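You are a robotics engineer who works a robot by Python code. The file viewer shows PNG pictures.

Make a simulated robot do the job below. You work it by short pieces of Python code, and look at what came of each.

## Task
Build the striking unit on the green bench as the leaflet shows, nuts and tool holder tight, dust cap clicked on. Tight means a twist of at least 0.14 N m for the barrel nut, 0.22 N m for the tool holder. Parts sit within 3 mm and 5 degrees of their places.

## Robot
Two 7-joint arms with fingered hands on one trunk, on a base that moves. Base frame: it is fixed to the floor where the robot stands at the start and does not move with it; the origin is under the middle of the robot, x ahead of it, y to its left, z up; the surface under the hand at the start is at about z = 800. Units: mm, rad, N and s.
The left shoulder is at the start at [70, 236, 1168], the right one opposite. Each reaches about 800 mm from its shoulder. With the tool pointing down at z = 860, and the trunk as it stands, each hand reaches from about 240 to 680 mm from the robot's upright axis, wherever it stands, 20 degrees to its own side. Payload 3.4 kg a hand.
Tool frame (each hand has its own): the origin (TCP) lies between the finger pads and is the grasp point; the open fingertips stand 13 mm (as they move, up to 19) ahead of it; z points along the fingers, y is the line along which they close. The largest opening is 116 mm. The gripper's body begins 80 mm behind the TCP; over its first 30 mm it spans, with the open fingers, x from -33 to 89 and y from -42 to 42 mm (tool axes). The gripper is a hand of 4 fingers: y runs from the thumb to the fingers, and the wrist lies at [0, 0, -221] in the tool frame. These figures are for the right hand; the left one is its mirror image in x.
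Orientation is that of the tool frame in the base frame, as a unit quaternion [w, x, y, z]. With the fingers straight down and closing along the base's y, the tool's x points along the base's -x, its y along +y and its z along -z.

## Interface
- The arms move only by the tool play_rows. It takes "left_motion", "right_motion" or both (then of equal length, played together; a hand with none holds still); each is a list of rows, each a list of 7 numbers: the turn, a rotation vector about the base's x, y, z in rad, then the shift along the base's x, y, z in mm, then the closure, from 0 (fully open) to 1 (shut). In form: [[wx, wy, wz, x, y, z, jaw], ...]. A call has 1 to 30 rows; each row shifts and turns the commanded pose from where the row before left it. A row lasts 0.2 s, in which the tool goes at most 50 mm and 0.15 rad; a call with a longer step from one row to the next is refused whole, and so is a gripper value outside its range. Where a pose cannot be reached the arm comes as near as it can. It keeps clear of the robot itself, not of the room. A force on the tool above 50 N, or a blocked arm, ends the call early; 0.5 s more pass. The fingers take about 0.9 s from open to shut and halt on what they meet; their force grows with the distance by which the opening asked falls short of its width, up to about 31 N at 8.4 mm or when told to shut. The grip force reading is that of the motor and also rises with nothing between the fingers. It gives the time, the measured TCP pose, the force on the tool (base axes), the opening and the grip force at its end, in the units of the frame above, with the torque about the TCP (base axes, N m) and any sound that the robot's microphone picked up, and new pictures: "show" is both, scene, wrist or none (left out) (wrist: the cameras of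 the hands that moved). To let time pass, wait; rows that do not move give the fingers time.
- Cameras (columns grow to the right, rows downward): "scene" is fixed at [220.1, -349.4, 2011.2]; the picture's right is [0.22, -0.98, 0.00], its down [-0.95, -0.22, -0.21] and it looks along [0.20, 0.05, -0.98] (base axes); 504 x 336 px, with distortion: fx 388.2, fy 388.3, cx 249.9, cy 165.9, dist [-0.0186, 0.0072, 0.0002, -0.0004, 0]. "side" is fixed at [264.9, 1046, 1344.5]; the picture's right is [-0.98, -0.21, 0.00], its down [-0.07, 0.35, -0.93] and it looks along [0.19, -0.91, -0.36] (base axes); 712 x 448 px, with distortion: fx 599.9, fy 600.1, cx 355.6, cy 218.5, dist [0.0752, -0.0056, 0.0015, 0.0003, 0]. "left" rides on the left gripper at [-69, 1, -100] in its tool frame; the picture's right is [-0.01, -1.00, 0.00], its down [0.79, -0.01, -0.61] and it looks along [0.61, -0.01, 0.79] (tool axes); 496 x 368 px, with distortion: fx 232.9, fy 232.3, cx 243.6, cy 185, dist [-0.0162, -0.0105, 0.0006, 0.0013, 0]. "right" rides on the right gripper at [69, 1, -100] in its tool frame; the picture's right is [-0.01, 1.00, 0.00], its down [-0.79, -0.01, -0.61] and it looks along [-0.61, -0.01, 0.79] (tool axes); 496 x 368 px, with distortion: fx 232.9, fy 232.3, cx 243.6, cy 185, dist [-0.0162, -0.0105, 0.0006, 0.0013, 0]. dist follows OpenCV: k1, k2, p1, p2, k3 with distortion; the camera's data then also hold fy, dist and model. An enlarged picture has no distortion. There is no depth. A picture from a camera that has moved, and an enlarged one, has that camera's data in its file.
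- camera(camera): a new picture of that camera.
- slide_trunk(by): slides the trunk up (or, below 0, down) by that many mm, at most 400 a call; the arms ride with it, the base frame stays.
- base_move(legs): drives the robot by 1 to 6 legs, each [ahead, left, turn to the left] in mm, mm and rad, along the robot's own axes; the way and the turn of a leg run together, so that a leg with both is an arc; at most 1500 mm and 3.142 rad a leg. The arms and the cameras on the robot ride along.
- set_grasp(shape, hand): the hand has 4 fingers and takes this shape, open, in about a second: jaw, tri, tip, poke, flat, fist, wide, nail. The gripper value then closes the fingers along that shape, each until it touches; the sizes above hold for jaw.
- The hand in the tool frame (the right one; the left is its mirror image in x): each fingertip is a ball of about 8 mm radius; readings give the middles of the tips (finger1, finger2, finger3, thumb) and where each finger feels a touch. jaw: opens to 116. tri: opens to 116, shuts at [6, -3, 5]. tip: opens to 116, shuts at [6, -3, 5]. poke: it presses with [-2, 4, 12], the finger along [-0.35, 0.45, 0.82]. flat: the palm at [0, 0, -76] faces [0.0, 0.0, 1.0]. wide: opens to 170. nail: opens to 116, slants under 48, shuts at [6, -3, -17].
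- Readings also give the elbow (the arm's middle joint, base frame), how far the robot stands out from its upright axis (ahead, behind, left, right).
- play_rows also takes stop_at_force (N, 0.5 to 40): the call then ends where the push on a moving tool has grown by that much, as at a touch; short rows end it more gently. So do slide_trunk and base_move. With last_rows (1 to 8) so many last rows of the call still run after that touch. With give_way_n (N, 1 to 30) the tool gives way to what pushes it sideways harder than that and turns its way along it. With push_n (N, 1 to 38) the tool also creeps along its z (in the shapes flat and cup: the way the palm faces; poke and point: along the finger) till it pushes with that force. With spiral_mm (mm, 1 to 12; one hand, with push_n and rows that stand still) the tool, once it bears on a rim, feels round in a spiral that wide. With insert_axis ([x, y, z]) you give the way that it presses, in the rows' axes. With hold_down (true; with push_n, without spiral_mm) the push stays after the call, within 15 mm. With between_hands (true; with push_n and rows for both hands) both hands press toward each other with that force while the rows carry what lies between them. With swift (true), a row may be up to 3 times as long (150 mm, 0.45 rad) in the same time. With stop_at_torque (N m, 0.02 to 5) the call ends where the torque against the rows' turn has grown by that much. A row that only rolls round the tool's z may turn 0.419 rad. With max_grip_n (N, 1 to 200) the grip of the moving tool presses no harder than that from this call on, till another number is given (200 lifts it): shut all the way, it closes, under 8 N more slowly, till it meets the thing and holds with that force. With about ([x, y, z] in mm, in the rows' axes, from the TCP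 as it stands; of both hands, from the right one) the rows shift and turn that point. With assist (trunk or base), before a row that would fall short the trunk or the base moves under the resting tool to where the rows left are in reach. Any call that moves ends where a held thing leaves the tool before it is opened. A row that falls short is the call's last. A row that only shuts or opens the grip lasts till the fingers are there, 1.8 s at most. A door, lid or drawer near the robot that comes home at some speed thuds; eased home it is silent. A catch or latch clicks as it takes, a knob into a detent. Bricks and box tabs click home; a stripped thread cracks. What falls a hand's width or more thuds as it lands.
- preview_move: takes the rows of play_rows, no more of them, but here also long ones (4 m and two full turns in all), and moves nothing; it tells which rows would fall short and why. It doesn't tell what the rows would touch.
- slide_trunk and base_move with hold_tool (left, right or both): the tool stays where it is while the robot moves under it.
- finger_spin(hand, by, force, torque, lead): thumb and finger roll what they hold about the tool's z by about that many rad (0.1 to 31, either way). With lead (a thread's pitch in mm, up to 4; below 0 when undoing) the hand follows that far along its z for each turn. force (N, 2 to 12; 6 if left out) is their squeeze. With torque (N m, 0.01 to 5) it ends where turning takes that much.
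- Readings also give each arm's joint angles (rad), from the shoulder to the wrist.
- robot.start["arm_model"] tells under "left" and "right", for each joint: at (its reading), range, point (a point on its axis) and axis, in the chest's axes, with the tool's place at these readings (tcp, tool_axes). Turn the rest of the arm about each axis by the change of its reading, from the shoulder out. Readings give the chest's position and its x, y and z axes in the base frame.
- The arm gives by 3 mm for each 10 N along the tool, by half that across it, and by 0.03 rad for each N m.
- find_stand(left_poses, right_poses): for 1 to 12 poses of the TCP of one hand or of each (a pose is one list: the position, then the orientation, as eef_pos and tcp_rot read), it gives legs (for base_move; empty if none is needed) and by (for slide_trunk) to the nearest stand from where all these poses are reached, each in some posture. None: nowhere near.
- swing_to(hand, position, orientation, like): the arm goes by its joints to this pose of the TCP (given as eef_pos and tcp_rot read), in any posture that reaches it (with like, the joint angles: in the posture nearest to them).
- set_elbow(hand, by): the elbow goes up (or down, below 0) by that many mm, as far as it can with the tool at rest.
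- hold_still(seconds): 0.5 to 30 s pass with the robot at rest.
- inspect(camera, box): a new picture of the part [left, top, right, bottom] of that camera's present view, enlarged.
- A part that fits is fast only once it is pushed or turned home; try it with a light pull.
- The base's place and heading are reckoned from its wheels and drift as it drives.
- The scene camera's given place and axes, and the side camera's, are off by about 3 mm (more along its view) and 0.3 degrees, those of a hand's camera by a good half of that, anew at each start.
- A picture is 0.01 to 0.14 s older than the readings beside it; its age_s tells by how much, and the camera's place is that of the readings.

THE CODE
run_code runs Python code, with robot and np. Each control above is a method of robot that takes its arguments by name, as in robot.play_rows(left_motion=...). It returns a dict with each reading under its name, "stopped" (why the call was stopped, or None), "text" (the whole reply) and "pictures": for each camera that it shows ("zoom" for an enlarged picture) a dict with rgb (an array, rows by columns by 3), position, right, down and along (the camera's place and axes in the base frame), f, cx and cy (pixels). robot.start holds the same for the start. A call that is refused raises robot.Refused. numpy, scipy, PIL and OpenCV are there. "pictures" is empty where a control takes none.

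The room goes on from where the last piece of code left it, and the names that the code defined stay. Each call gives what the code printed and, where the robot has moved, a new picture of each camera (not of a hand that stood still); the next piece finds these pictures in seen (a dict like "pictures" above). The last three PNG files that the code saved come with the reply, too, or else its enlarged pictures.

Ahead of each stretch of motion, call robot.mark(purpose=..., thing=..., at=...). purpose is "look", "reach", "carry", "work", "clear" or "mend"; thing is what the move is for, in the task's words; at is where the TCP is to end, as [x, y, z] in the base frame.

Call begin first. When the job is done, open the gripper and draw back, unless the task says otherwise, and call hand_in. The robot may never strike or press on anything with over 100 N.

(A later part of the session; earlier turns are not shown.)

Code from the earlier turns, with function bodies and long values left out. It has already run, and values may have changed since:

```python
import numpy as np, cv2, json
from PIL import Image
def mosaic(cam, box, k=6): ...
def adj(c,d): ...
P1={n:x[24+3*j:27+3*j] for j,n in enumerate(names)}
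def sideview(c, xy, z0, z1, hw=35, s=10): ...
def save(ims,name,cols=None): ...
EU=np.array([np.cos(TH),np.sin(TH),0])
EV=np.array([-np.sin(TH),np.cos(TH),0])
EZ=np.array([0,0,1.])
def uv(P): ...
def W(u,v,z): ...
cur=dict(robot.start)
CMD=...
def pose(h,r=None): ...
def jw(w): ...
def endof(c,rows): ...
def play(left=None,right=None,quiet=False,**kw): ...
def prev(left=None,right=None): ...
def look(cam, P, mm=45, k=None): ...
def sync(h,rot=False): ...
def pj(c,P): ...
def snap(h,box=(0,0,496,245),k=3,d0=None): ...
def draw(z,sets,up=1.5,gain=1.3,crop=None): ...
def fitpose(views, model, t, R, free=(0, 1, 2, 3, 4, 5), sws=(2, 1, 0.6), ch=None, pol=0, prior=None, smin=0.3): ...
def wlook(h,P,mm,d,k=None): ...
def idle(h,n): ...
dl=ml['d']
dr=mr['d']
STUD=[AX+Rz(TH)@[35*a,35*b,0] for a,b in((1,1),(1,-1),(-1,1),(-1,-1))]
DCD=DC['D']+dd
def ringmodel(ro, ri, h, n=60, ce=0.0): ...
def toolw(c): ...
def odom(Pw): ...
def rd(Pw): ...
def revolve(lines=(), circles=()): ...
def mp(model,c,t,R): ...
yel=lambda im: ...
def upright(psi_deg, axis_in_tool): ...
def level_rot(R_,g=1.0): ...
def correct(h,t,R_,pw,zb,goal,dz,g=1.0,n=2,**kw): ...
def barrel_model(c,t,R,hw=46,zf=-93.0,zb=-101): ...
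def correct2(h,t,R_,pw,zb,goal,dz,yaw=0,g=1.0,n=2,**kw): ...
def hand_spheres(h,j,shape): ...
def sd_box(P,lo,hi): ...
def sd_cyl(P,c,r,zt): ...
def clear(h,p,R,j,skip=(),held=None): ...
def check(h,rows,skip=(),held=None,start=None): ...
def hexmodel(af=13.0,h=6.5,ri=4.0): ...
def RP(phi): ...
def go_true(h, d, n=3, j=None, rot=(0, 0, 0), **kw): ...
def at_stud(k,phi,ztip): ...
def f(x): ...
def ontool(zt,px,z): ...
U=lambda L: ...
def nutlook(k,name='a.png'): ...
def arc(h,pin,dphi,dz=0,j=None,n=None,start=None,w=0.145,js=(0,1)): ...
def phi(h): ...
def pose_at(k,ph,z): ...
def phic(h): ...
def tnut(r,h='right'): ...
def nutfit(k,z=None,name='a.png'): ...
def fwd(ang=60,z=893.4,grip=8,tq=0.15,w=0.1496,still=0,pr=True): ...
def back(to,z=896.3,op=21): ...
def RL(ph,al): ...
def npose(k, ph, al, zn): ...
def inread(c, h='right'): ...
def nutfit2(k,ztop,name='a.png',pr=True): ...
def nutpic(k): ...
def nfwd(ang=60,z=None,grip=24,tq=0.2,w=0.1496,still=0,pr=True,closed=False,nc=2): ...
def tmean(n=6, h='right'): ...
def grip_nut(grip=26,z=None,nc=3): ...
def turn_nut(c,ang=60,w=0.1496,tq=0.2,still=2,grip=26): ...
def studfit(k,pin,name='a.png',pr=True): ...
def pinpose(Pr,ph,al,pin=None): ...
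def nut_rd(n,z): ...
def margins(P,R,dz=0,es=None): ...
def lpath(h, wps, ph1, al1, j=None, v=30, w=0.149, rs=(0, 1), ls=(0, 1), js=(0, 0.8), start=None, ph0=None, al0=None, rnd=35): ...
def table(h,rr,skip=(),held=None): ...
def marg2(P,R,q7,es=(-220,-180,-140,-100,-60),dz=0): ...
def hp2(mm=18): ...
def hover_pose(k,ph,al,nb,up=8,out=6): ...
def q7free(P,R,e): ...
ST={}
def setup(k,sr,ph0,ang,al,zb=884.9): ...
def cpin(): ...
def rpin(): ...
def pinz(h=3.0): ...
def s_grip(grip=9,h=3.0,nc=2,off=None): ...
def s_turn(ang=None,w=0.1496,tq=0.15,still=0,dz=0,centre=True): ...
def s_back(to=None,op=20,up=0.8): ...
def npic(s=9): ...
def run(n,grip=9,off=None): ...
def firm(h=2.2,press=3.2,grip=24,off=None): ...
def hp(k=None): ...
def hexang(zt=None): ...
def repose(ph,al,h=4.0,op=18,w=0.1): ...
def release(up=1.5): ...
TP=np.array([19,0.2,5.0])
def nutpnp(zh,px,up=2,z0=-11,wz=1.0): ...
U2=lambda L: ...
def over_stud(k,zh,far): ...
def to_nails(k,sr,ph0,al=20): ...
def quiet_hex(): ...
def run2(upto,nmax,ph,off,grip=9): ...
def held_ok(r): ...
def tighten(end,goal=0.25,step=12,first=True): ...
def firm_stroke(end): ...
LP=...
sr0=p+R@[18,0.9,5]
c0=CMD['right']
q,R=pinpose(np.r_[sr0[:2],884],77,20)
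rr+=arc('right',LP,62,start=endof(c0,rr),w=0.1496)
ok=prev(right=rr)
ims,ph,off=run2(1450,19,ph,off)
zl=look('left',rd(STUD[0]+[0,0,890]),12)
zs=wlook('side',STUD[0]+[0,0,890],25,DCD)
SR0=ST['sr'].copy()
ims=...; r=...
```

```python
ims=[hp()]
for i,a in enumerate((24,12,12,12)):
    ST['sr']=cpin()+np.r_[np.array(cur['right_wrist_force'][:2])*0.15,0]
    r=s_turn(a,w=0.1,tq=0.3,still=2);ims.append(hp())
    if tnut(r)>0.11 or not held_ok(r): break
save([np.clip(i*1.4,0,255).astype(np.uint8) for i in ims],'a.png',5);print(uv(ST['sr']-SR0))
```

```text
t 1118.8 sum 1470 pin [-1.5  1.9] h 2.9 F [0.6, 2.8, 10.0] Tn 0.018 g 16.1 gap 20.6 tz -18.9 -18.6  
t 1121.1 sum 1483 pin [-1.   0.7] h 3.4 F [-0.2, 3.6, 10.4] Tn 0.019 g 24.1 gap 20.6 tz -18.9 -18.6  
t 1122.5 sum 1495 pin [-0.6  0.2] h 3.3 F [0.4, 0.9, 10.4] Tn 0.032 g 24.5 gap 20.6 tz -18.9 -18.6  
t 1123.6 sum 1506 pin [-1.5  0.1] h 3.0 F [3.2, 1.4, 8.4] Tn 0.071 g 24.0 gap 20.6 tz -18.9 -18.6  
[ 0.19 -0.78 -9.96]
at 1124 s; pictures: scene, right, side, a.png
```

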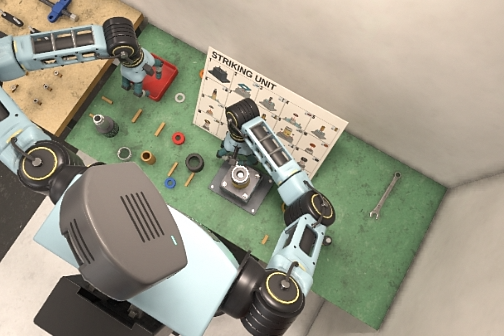

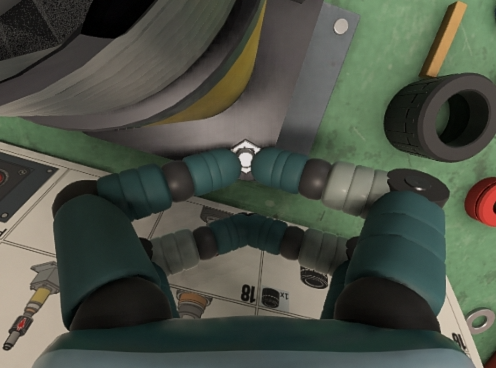

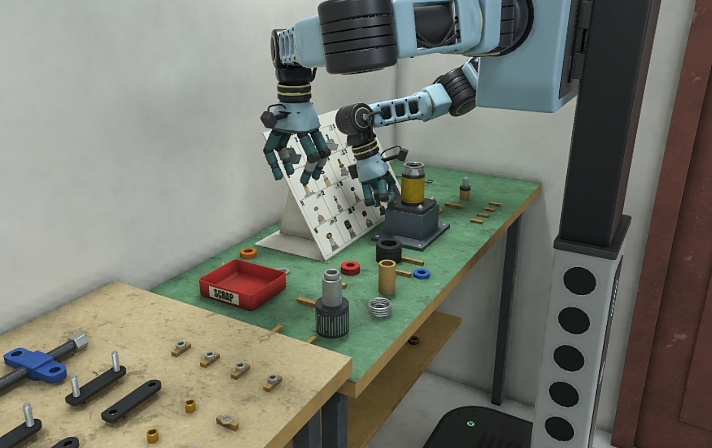

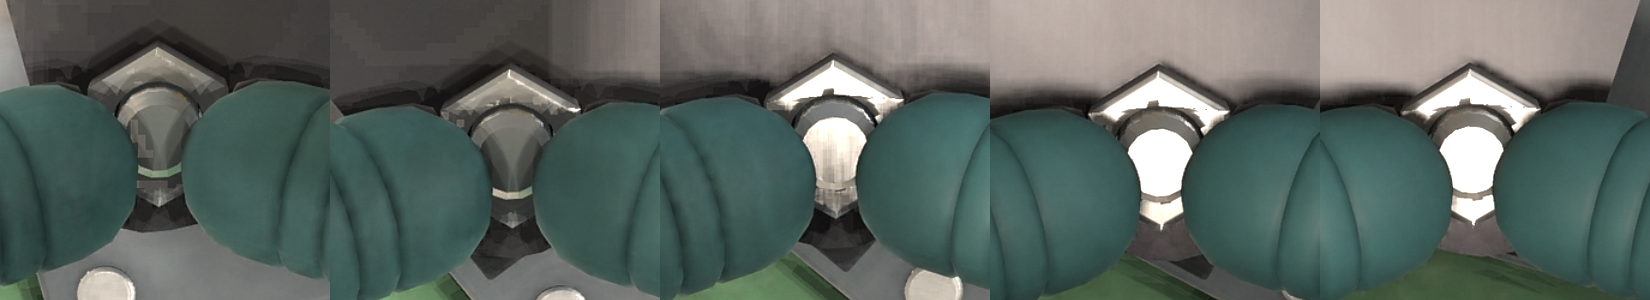

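```python
ST['sr']=SR0+W(0,-1.0,0)
s_back(up=1.6);ph,off,im=hexang()
if np.linalg.norm(off)>2.5: off=None
r=firm(h=2.8,off=off,press=2.8)
if r['right_grasp_force']<15: r=play(right=[[0,0,0,0,0,0,1.0]]*4,quiet=True);print(r['right_grasp_force'])
ims=[hp()]
if held_ok(r):
    ims,r=tighten(15,goal=0.25,step=9)
save([im]+[np.clip(i*1.4,0,255).astype(np.uint8) for i in ims],'a.png',5)
```

```text
flats at phi 18.0 (mod 60), hand 76.5 -> 1.5 q 0.86 stud-pinch [ 0.76 -0.03] stud-sr [0.15 0.67] {'n': 30, 'med': 0.25, 'inl': 0.8}
light: h 3.1 gap 22.5 [-0.3, 0.4, 1.7] 2.7
firm: h 3.0 gap 19.6 [-2.3, -0.2, 10.2] 5.3 Tn 0.007 [[15.7, 5.8, -13.2], None, None, [17.4, -6.9, -13.8]]
4.9
t 1130.8 sum 1515 pin [-0.8  1.2] h 2.9 F [0.0, -0.9, 10.6] Tn 0.002 g 5.0 gap 21.4 tz -18.8 -18.7  
t 1132.1 sum 1524 pin [-1.4  0.5] h 3.1 F [0.4, 2.1, 10.2] Tn 0.049 g 4.9 gap 22.1 tz -17.8 -18.7  
t 1133.1 sum 1533 pin [-0.5  2. ] h 3.0 F [3.3, 0.1, 9.2] Tn 0.036 g 5.0 gap 22.1 tz -17.8 -18.7  
t 1134.2 sum 1542 pin [0.  1.8] h 3.7 F [1.9, 2.6, 8.6] Tn 0.054 g 5.3 gap 21.2 tz -17.8 -16.9  
t 1135.3 sum 1551 pin [-0.8 -0.6] h 2.9 F [3.8, -1.0, 7.6] Tn 0.013 g 4.6 gap 21.4 tz -17.2 -19.4  
t 1136.4 sum 1560 pin [-0.2 -0.1] h 2.5 F [1.3, -0.4, 7.5] Tn -0.007 g 5.5 gap 19.8 tz -17.8 -19.4  
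t 1137.5 sum 1568 pin [-0.5  1.1] h 3.1 F [1.0, -0.3, 9.6] Tn 0.046 g 4.9 gap 19.9 tz -19.3 -19.4
at 1138 s; pictures: scene, side, a.png
```

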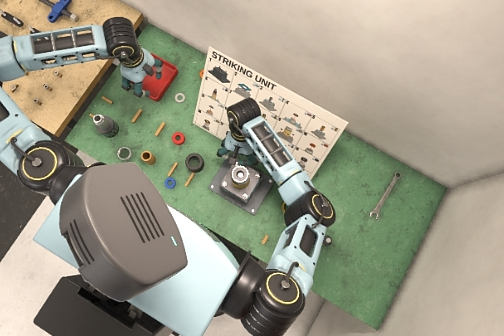

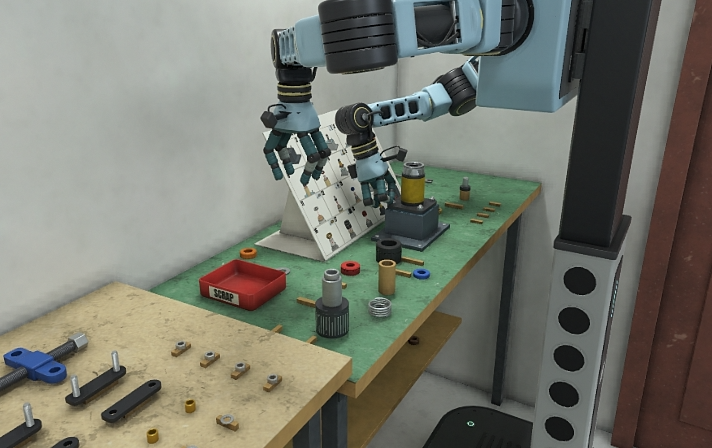

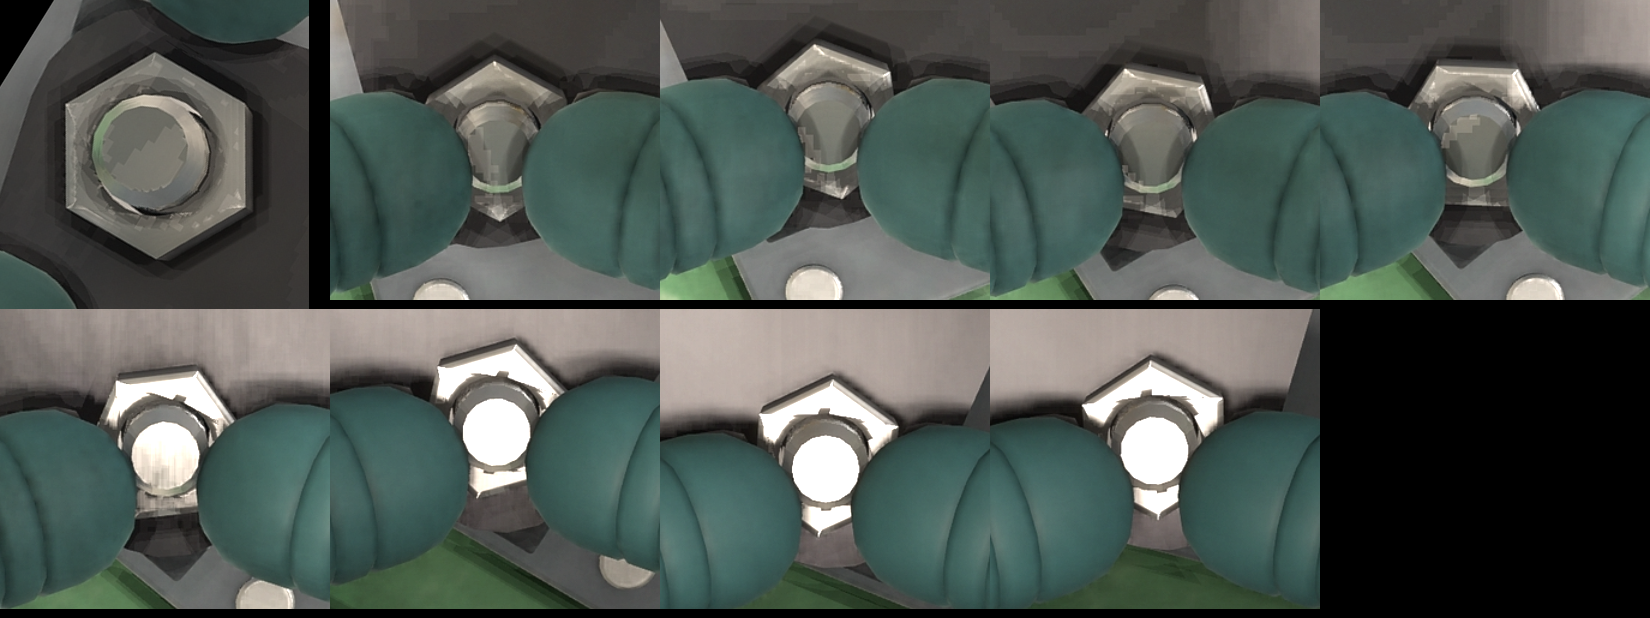

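```python
robot.mark(purpose='mend',thing='pinch the fourth barrel nut anew, as the squeeze stayed weak',at=[float(a) for a in pinpose(np.r_[SR0[:2],885],77,20)[0]])
ST['sr']=SR0+W(0,-1.0,0)
s_back(up=2.5);ph,off,im=hexang()
xh_=pose('right')[1][:,0]*[1,1,0]
off=(off if np.linalg.norm(off)<2.5 else (ST['sr']-rpin())*[1,1,0])+1.0*xh_
r=s_grip(24,h=4.6,nc=3,off=off);tp=r['right_fingertips']
print('h %.1f'%(rpin()[2]-880.4),'gap %.1f'%(tp[0][1]-tp[3][1]),r['right_wrist_force'],r['right_grasp_force'],r.get('right_touch'))
if r['right_grasp_force']>8:
    r=play(right=[[0,0,0,0,0,-2.2,1.0]]*2+[[0,0,0,0,0,0,1.0]]*2,quiet=True);tp=r['right_fingertips']
    print('h %.1f'%(rpin()[2]-880.4),'gap %.1f'%(tp[0][1]-tp[3][1]),r['right_wrist_force'],r['right_grasp_force'],r.get('right_touch'))
save([im,np.clip(hp()*1.4,0,255).astype(np.uint8)],'a.png')
```

```text
flats at phi 16.8 (mod 60), hand 76.8 -> -0.0 q 0.28 stud-pinch [-2.16  2.14] stud-sr [-2.18  0.58] {'n': 22, 'med': 1.15, 'inl': 0.41}
h 5.3 gap 19.8 [1.0, 0.1, 2.0] 13.6 [[15.2, 4.4, -9.8], None, None, [19.6, -8.6, -9.9]]
h 4.9 gap 19.8 [-1.0, -3.7, 13.9] 24.3 [[13.6, 5.5, -10.3], None, None, [18.5, -7.7, -9.7]]
at 1144 s; pictures: scene, right, side, a.png
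```

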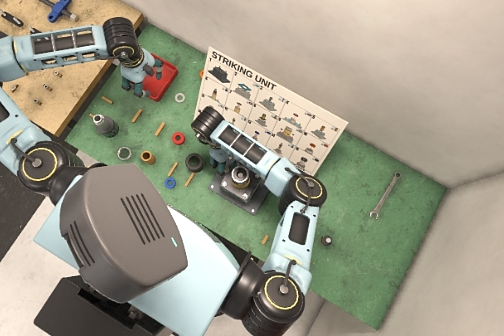

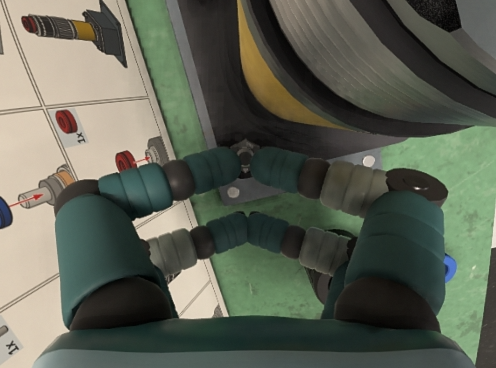

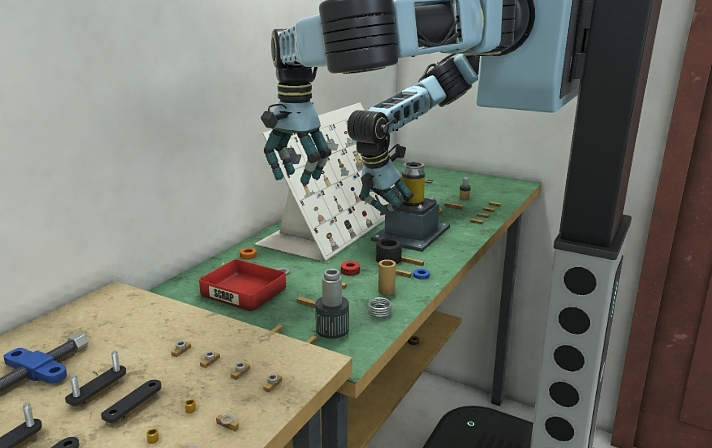

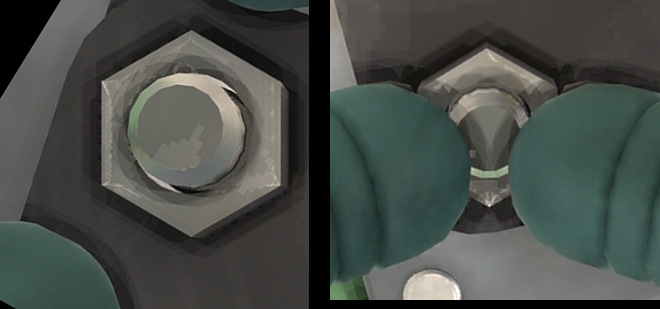

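```python
robot.mark(purpose='work',thing='tighten the fourth barrel nut',at=[float(a) for a in pinpose(np.r_[SR0[:2],885],40,20)[0]])
ST['turned']=1506
ims,r=tighten(15,goal=0.25,step=9,first=False)
save([np.clip(i*1.4,0,255).astype(np.uint8) for i in ims],'a.png',5)
```

```text
t 1144.9 sum 1515 pin [-0.3  0.7] h 5.2 F [-2.3, -1.7, 12.6] Tn 0.130 g 24.1 gap 19.8 tz -17.8 -18.0  
t 1146.3 sum 1524 pin [-0.3  0.8] h 4.3 F [-0.1, 0.3, 14.1] Tn 0.194 g 24.1 gap 19.8 tz -17.8 -18.0  
t 1147.1 sum 1530 pin [-0.2  0.6] h 4.6 F [1.9, 0.5, 12.6] Tn 0.220 g 23.7 gap 19.8 tz -17.8 -18.0  
t 1148.0 sum 1535 pin [-0.4  1.2] h 4.7 F [3.0, 0.5, 12.1] Tn 0.215 g 23.6 gap 19.8 tz -17.8 -18.0  
t 1148.9 sum 1541 pin [-0.7 -0. ] h 4.3 F [0.3, 2.1, 12.9] Tn 0.286 g 23.6 gap 19.8 tz -17.8 -18.0
at 1149 s; pictures: scene, right, side, a.png
```

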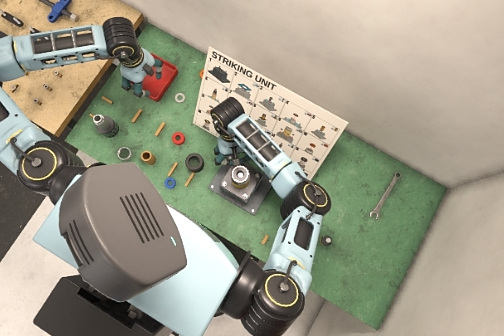

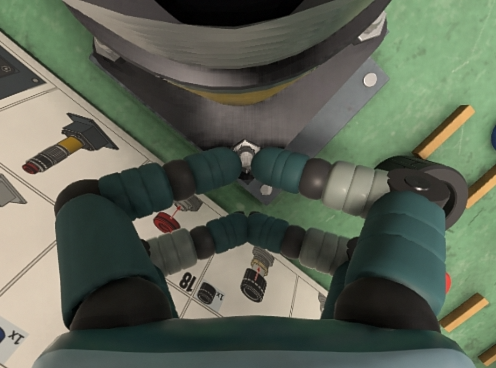

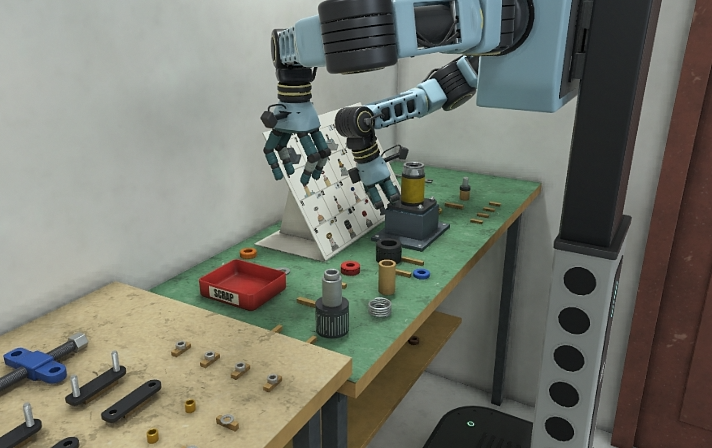

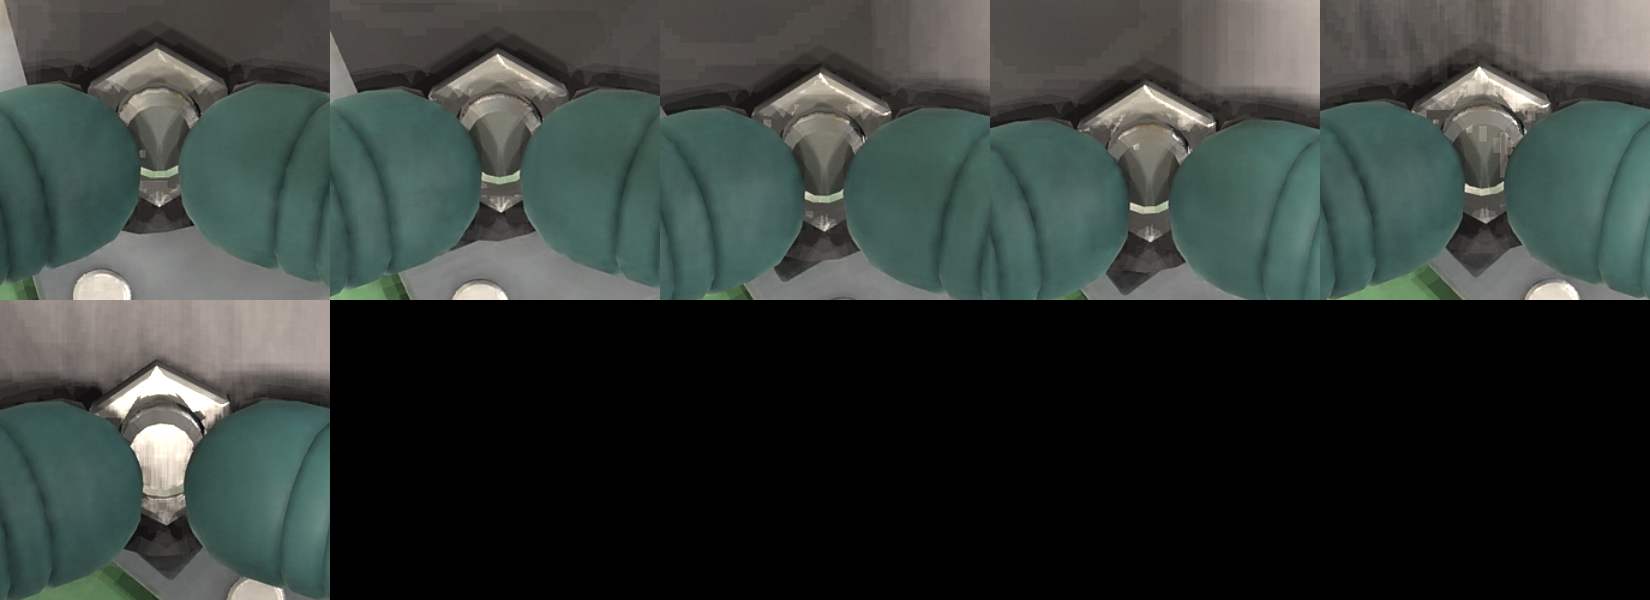

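```python
O=W(729,150,810)
z1=wlook('side',O+W(-30,-20,60),110,DCD,k=3.2);z2=robot.camera(camera='left')['pictures']['left']
z3=look('scene',W(680,130,830),90,k=5)
save([cv2.resize(z1['rgb'],None,fx=1.3,fy=1.3),cv2.resize(z2['rgb'],None,fx=1.6,fy=1.6),cv2.resize(z3['rgb'],None,fx=1.6,fy=1.6)],'a.png',2)
print([k for k in P1], P1['orange'], P1['washer'])
```

```text
['tube', 'cap', 'sleeve', 'piston', 'blue', 'collar', 'st1', 'st2', 'st3', 'st4', 'sc1', 'sc2', 'sc3', 'sc4', 'oA', 'oB', 'barrel', 'bh1', 'striker', 'n1', 'n2', 'n3', 'n4', 'g1', 'g2', 'g4', 'anvil', 'holder', 'orange', 'washer', 'spring', 'cage', 'gasket'] [740.3 -79.5 813. ] [643.  -17.4 805. ]
at 1149 s; pictures: a.png
```

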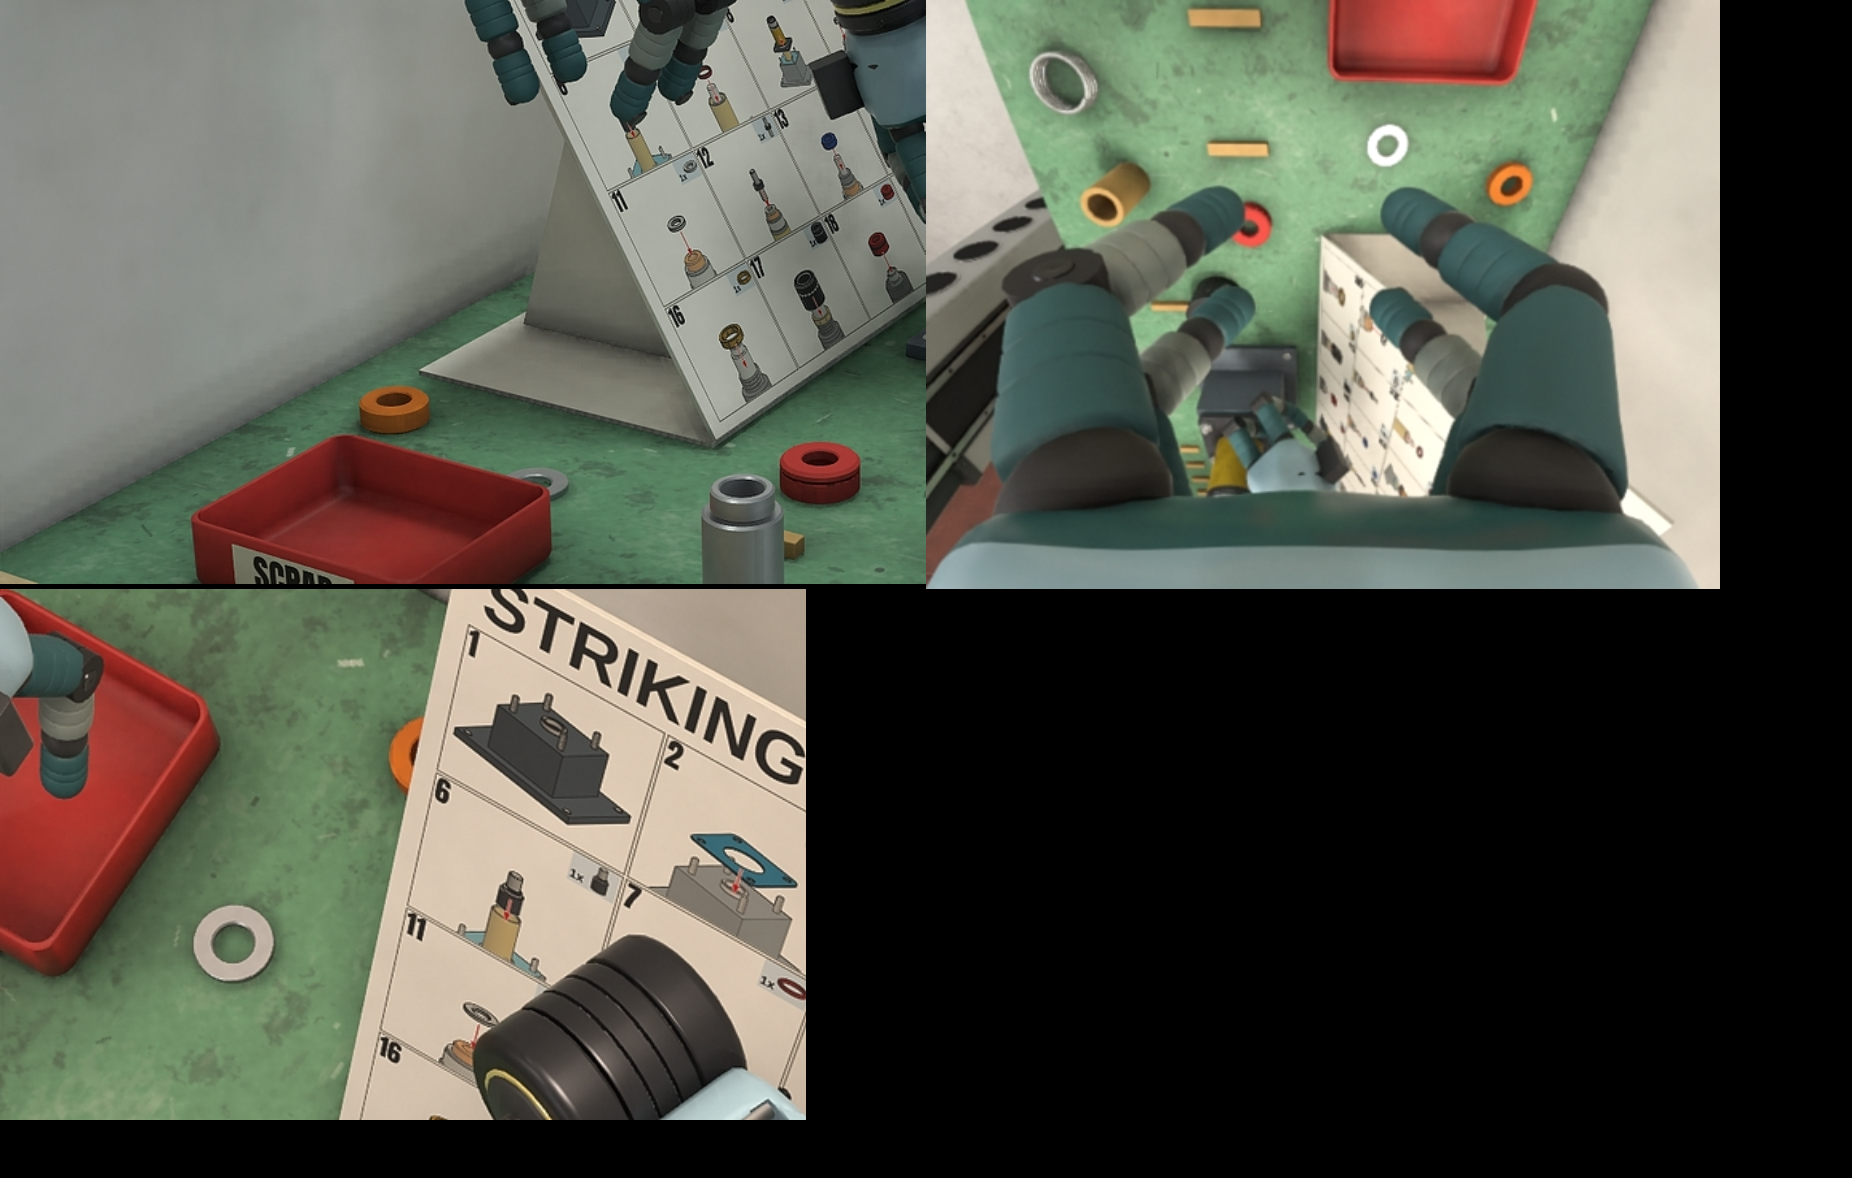

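```python
c0=CMD['right'];print(phic('right'),uv(c0['p']),phic('left'),uv(CMD['left']['p']),uv(pose('left')[0]))
rows=[[0,0,0,0,0,5,jw(20)],[0,0,0]+[float(a) for a in -c0['R'][:,2]*12]+[jw(22)]];st=endof(c0,rows)
qa,Ra=pinpose(rd(np.r_[P1['anvil'][:2],900]),100,0,TP)
rR=rows+lpath('right',[st['p']+W(14,14,45),W(535,-110,1005),W(495,-270,990),W(458,-410,925),qa],100,0,start=st,v=42,rs=(0.15,0.8),ls=(0.1,0.6),j=jw(30))
check('right',rR[2:],start=st)
TL=np.array([-19,0,5.0])
def lpose(Pw,ph,al,pin=TL): R=RL(ph,al);return rd(Pw)-R@pin,R
qo,Ro=lpose(np.r_[P1['orange'][:2],812.5+24],90,15)
rL=lpath('left',[W(660,185,930),qo+[0,0,30]+W(-6,6,0),qo],90,15,v=30,j=jw(44),ls=(0,0.6))
table('left',rL);ok=prev(left=rL+idle('left',0)+[[0,0,0,0,0,0,jw(44)]]*(len(rR)-len(rL)),right=rR) if len(rR)>=len(rL) else None
print(len(rR),len(rL));print(robot.preview_move(left_motion=rL+[[0,0,0,0,0,-24,jw(44)]])['text'].split('\n')[0])
print(sorted(clear('left',qo+[0,0,-24],Ro,jw(44),('orange',)).items(),key=lambda kv:kv[1])[:5])
```

```text
41.0 [ 518.69 -101.66  864.89] 89.96999999999997 [ 557.43  197.13 1028.2 ] [ 556.48  199.45 1028.9 ]
right 13 rows; nearest [('studs', (18.9, 1)), ('base', (23.4, 1)), ('tower', (25.7, 1)), ('leaflet', (32.2, 1))] wrist dist 257 491
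1 [ 566.  196. 1020.] phi 90 wd 332 [(109, 'leaflet'), (160, 'holder'), (173, 'wall')]
2 [ 586.  194. 1001.] phi 90 wd 356 [(90, 'leaflet'), (154, 'wall'), (159, 'tray')]
3 [605. 191. 983.] phi 90 wd 381 [(76, 'leaflet'), (134, 'wall'), (140, 'tray')]
4 [625. 189. 964.] phi 90 wd 406 [(68, 'leaflet'), (114, 'wall'), (121, 'tray')]
5 [644. 186. 945.] phi 90 wd 432 [(67, 'leaflet'), (95, 'wall'), (102, 'tray')]
6 [664. 179. 927.] phi 90 wd 457 [(58, 'leaflet'), (75, 'wall'), (86, 'tray')]
7 [682. 168. 911.] phi 90 wd 478 [(48, 'leaflet'), (57, 'wall'), (75, 'tray')]
8 [700. 154. 895.] phi 90 wd 498 [(35, 'leaflet'), (39, 'wall'), (66, 'orange')]
9 [716. 141. 878.] phi 90 wd 517 [(22, 'wall'), (34, 'leaflet'), (48, 'orange')]
10 [728. 131. 855.] phi 90 wd 536 [(11, 'wall'), (27, 'orange'), (37, 'bench')]
11 [730. 129. 844.] phi 90 wd 543 [(9, 'wall'), (17, 'orange'), (26, 'bench')]
preview: ['every row is in reach']
15 11
every row is in reach
[('bench', 2.2000606087355656), ('wall', 8.538616660116986), ('leaflet', 14.245986118572986), ('washer', 55.41497905124465), ('tray', 59.588286552085606)]
at 1149 s; pictures: scene, side
```

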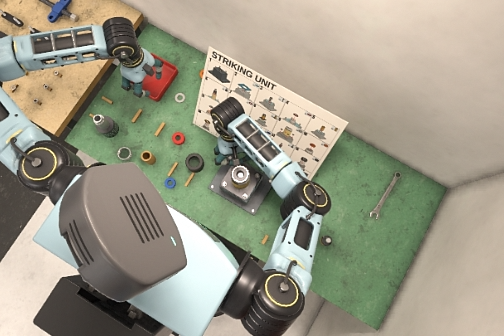

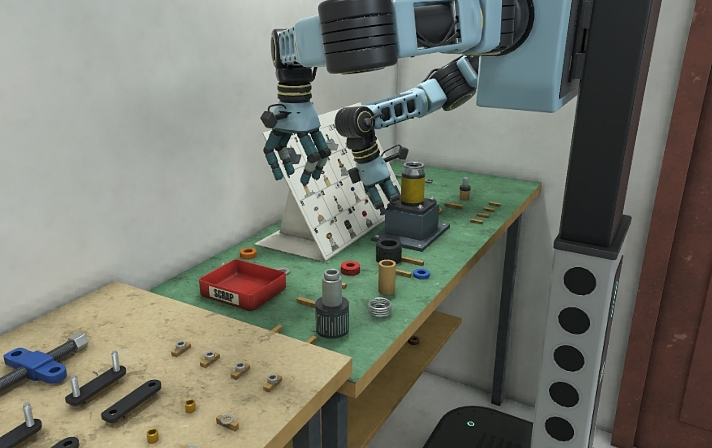

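```python
qo2=qo+W(-4,0,0)
rL=lpath('left',[W(655,188,930),qo2+[0,0,30]+W(-8,8,0),qo2],90,15,v=22,j=jw(44),ls=(0,0.6));print(len(rL))
robot.mark(purpose='reach',thing='orange ring (left hand), while the right hand draws back from the nuts',at=[float(a) for a in qo+[0,0,-24]])
r=play(left=rL,right=rR)
RO=ringmodel(18,9,12,ce=0.5)
def pickfit(h,name,model,ztop,mm=32,ch=None,pol=0,pin=None,P=None):
    m=snap(h,(0,0,496,245),d0=dr if h=='right' else dl);pw,Rw=toolw(adj(m,m['d']));P=np.r_[(P1[name] if P is None else P)[:2],ztop]
    zh=wlook(h,P,mm,m['d']);t,R_,info=fitpose([zh],model,P,np.eye(3),free=(0,1),sws=(2.5,1.2,0.6),ch=ch,pol=pol)
    print('part uv',uv(t),info,'pw-read',pw-pose(h)[0]);save([draw(zh,[mp(model,zh,t,R_)])],'a.png')
    if pin is not None: off=t-(pw+Rw@pin);print('part-pin uv',uv(off));return t,off
    return t,None
t,off=pickfit('left','orange',RO,814,pin=TL)
```

```text
14
left t 1153.3 p [729.5 -99.4 845.2] d_cmd [-1.37 -0.69  0.97] yaw 72.57 tilt [ -4.55 -13.77] F [0.9, 0.0, -0.4] T [0.01, 0.04, -0.01] w 44.0 g 0.1
   tips [[-19.0, 29.2, 3.3], [19.2, 29.5, 5.9], [18.7, -28.4, 3.5], [-19.1, -30.6, 4.5]] touch None q [1.161, 0.635, -1.684, 0.99, -1.382, 1.011, 0.257] elb uv [ 464.9   263.04 1200.  ]
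right t 1153.3 p [ 295.5 -553.8  903. ] d_cmd [ 0.5  -1.35  0.36] yaw 81.89 tilt [ 0.16 -0.01] F [-0.2, -0.8, -0.1] T [-0.02, -0.01, 0.03] w 30.0 g 0.0
   tips [[19.2, 22.6, -17.0], [-18.7, 23.4, -17.0], [-19.1, -23.2, -16.9], [19.2, -22.0, -18.4]] touch None q [1.084, 1.597, -1.813, 2.353, -2.129, 1.066, 0.737] elb uv [ 267.61 -624.31 1284.4 ]
reg 20 dp [-0.63  1.49 -0.09] dr [-0.03  0.21  0.26] res 0.17 sd [0.1  0.32 0.18]
part uv [729.07 150.58 814.  ] {'n': 102, 'med': 0.88, 'inl': 0.54} pw-read [1.78 2.86 2.73]
part-pin uv [  3.46   2.2  -24.3 ]
at 1153 s; pictures: scene, right, left, side, a.png
```

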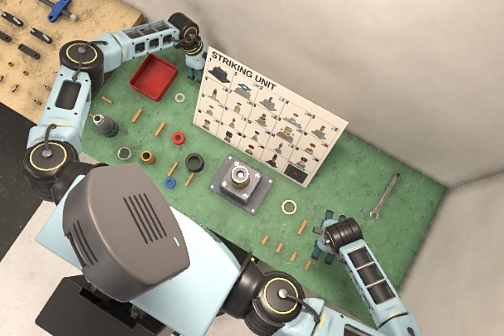

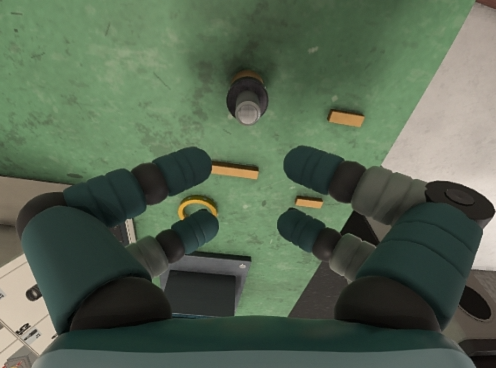

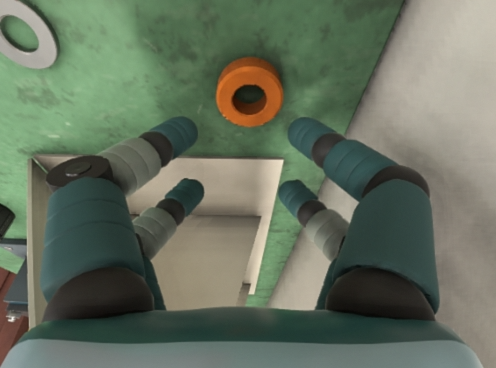

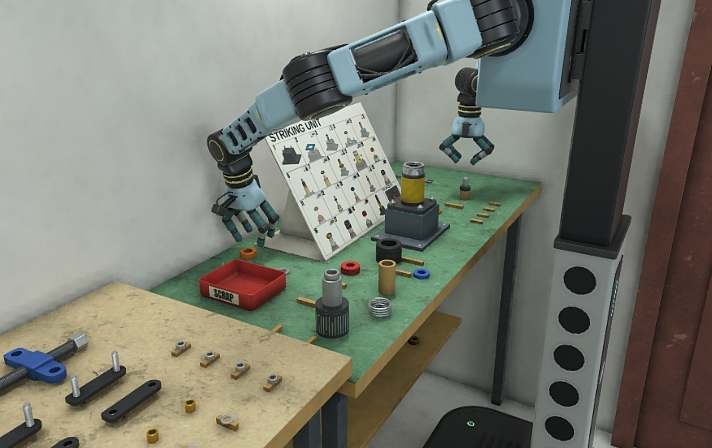

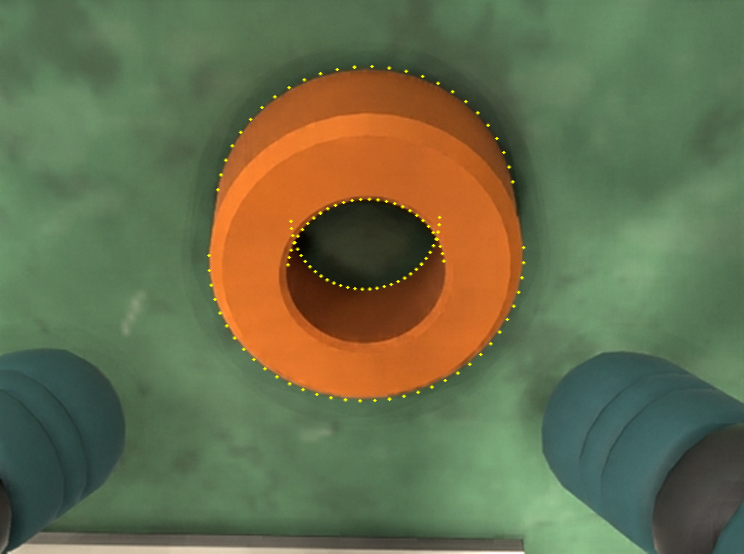

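```python
p,R=pose('left');res=p-CMD['left']['p'];d=off+[0,0,-2.6]+0.5*res
rows=[[0,0,0,float(d[0]*0.7),float(d[1]*0.7),float(d[2]*0.3),jw(43)],[0,0,0,float(d[0]*0.3),float(d[1]*0.3),float(d[2]*0.35),jw(43)],[0,0,0,0,0,float(d[2]*0.23),jw(43)],[0,0,0,0,0,float(d[2]*0.12),jw(43)]]
r=play(left=rows,stop_at_force=2.5)
if r['stopped']: sync('left')
t,off=pickfit('left','orange',RO,814,pin=TL)
```

```text
left t 1155.0 p [732.7 -97.3 819.2] d_cmd [-1.45  0.71  1.39] yaw 72.47 tilt [ -4.57 -13.77] F [-0.7, 0.1, 1.5] T [-0.01, -0.05, -0.05] w 44.0 g 0.0
   tips [[-19.0, 29.2, 3.3], [19.2, 29.5, 5.9], [18.7, -28.4, 3.5], [-19.1, -30.6, 4.5]] touch [None, None, None, [-24.8, -32.4, 13.8]] q [1.105, 0.56, -1.669, 0.843, -1.356, 0.99, 0.169] elb uv [ 467.76  244.63 1186.4 ]
reg 20 dp [-0.28  0.91  0.12] dr [-0.02  0.13  0.2 ] res 0.32 sd [0.15 0.42 0.19]
part uv [729.1  150.45 814.  ] {'n': 109, 'med': 0.89, 'inl': 0.53} pw-read [1.49 2.2  2.56]
part-pin uv [ 1.14 -0.16  1.92]
at 1155 s; pictures: scene, left, side, a.png
```

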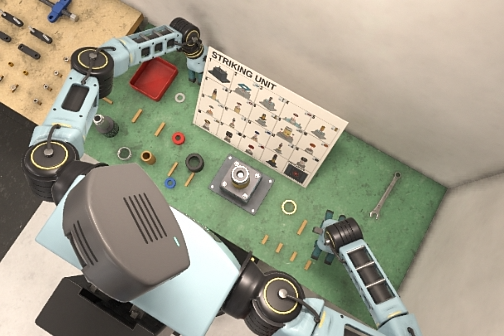

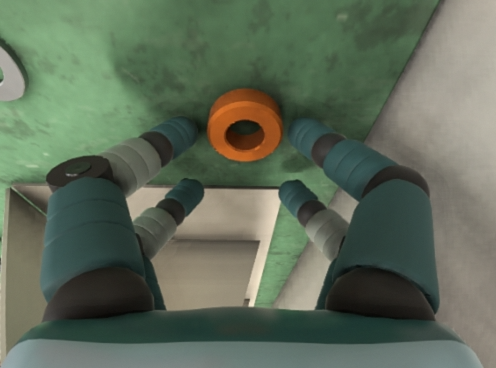

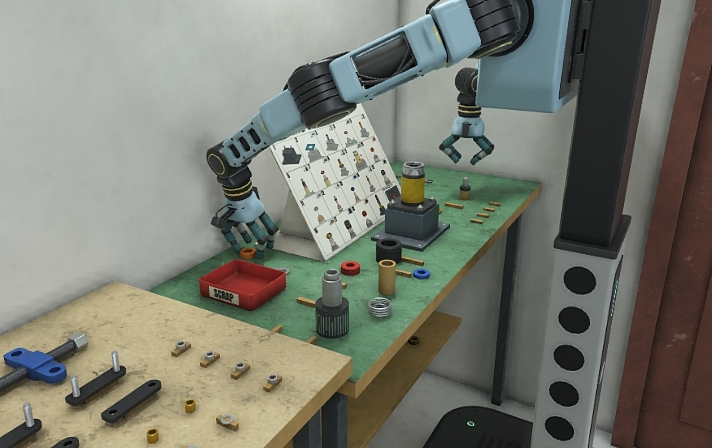

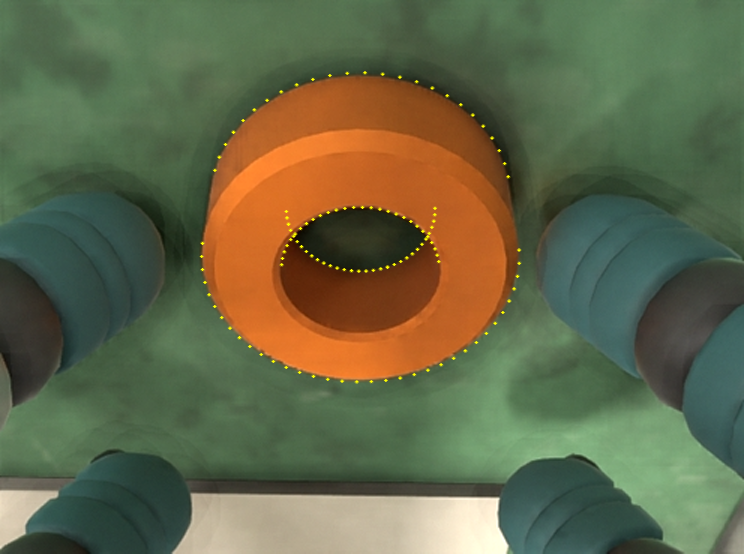

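```python
import os
c=robot.camera(camera='scene')['pictures']['scene']
Image.fromarray(cv2.resize(c['rgb'],None,fx=2.5,fy=2.5,interpolation=cv2.INTER_CUBIC)).save('b.png')
m=mosaic('scene',[150,20,330,140],k=6)
Image.fromarray(m['rgb']).save('c.png');print(m['rgb'].shape)
t,off=pickfit('left','orange',RO,814,pin=TL)
```

```text
(720, 1080, 3)
reg 19 dp [-0.54  1.3   0.46] dr [-0.15 -0.05  0.27] res 0.16 sd [0.08 0.21 0.1 ]
part uv [729.14 150.33 814.  ] {'n': 104, 'med': 0.74, 'inl': 0.7} pw-read [1.59 2.37 3.01]
part-pin uv [ 1.13 -0.46  1.48]
at 1155 s; pictures: b.png, c.png, a.png
```

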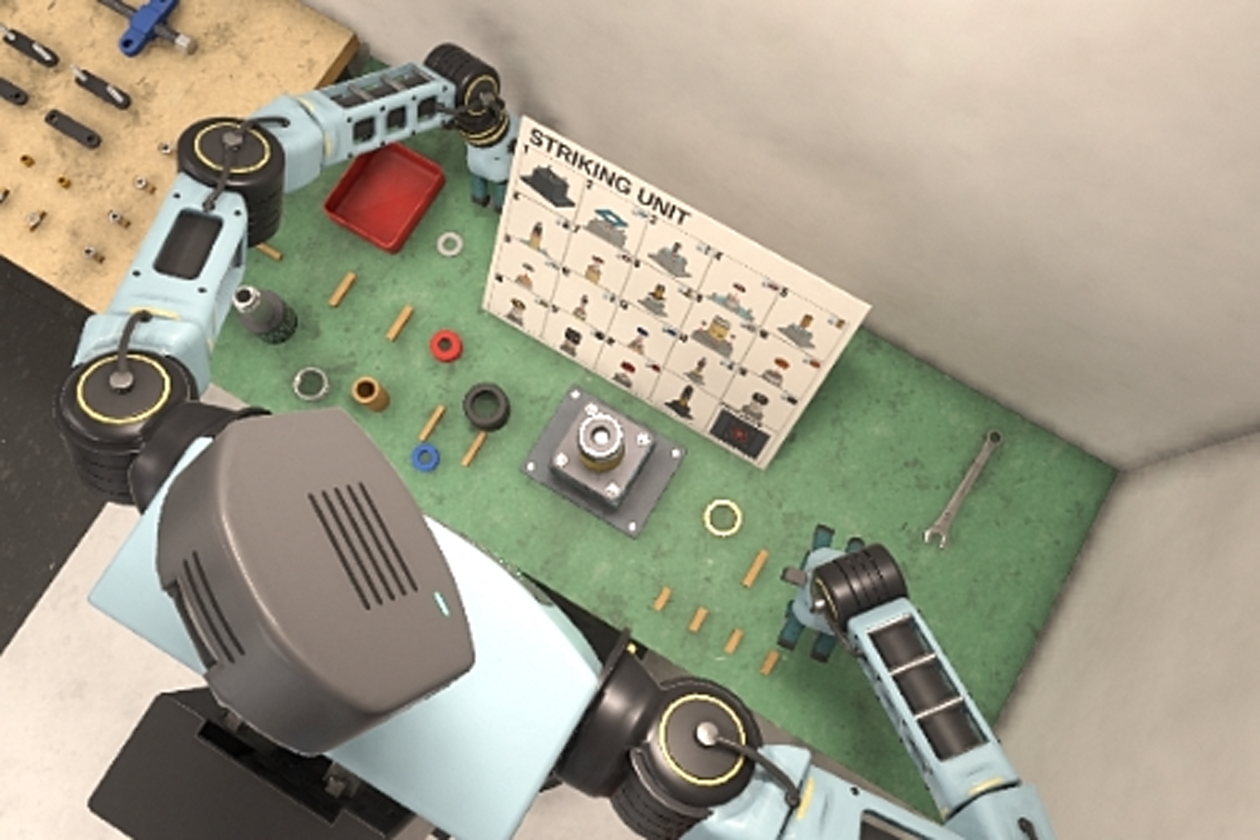

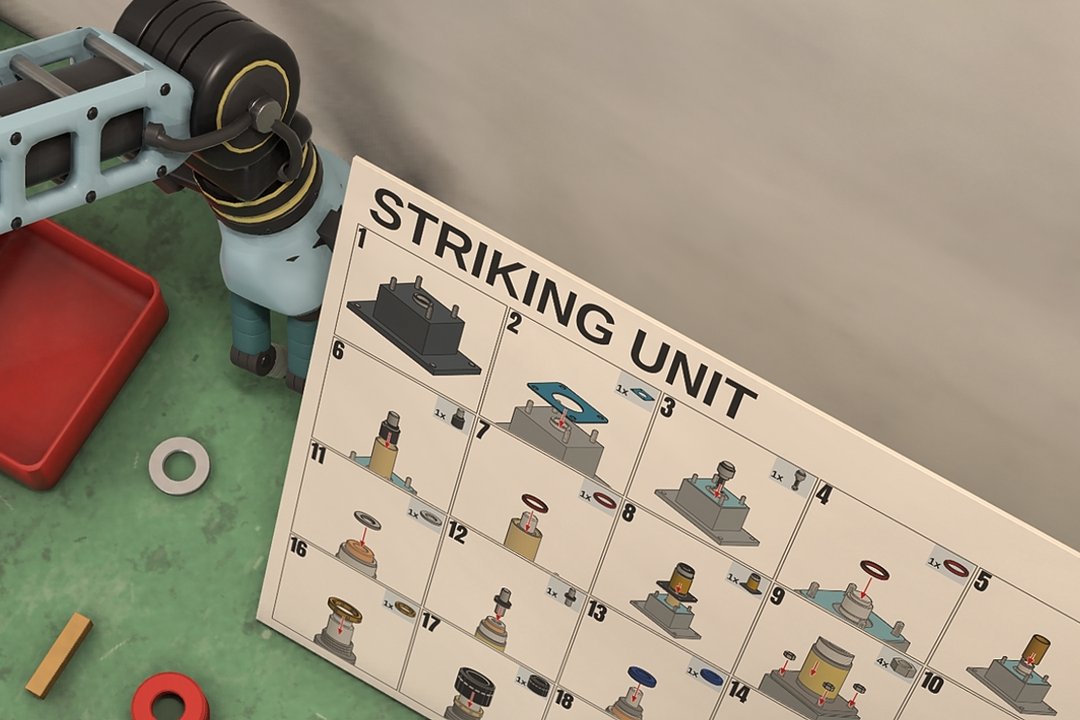

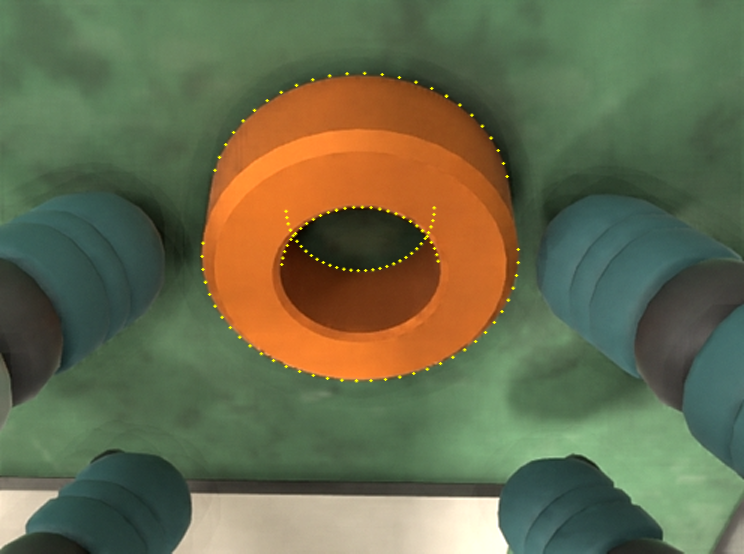

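```python
m=mosaic('scene',[185,75,345,195],k=6)
def leaf(m,v0,v1,s0,s1,sc=4.5):
    vv,ss=np.meshgrid(np.arange(v0,v1,-1/sc),np.arange(s1,s0,-1/sc))
    P=(565+0.497*ss)[...,None]*EU+vv[...,None]*EV+(804+0.868*ss)[...,None]*EZ
    q=pj(m,P.reshape(-1,3))[0].reshape(vv.shape+(2,)).astype(np.float32)
    return cv2.remap(m['rgb'],q[...,0],q[...,1],cv2.INTER_CUBIC)
Image.fromarray(leaf(m,100,-325,0,210)).save('a.png')
```

```text
at 1155 s; pictures: a.png
```

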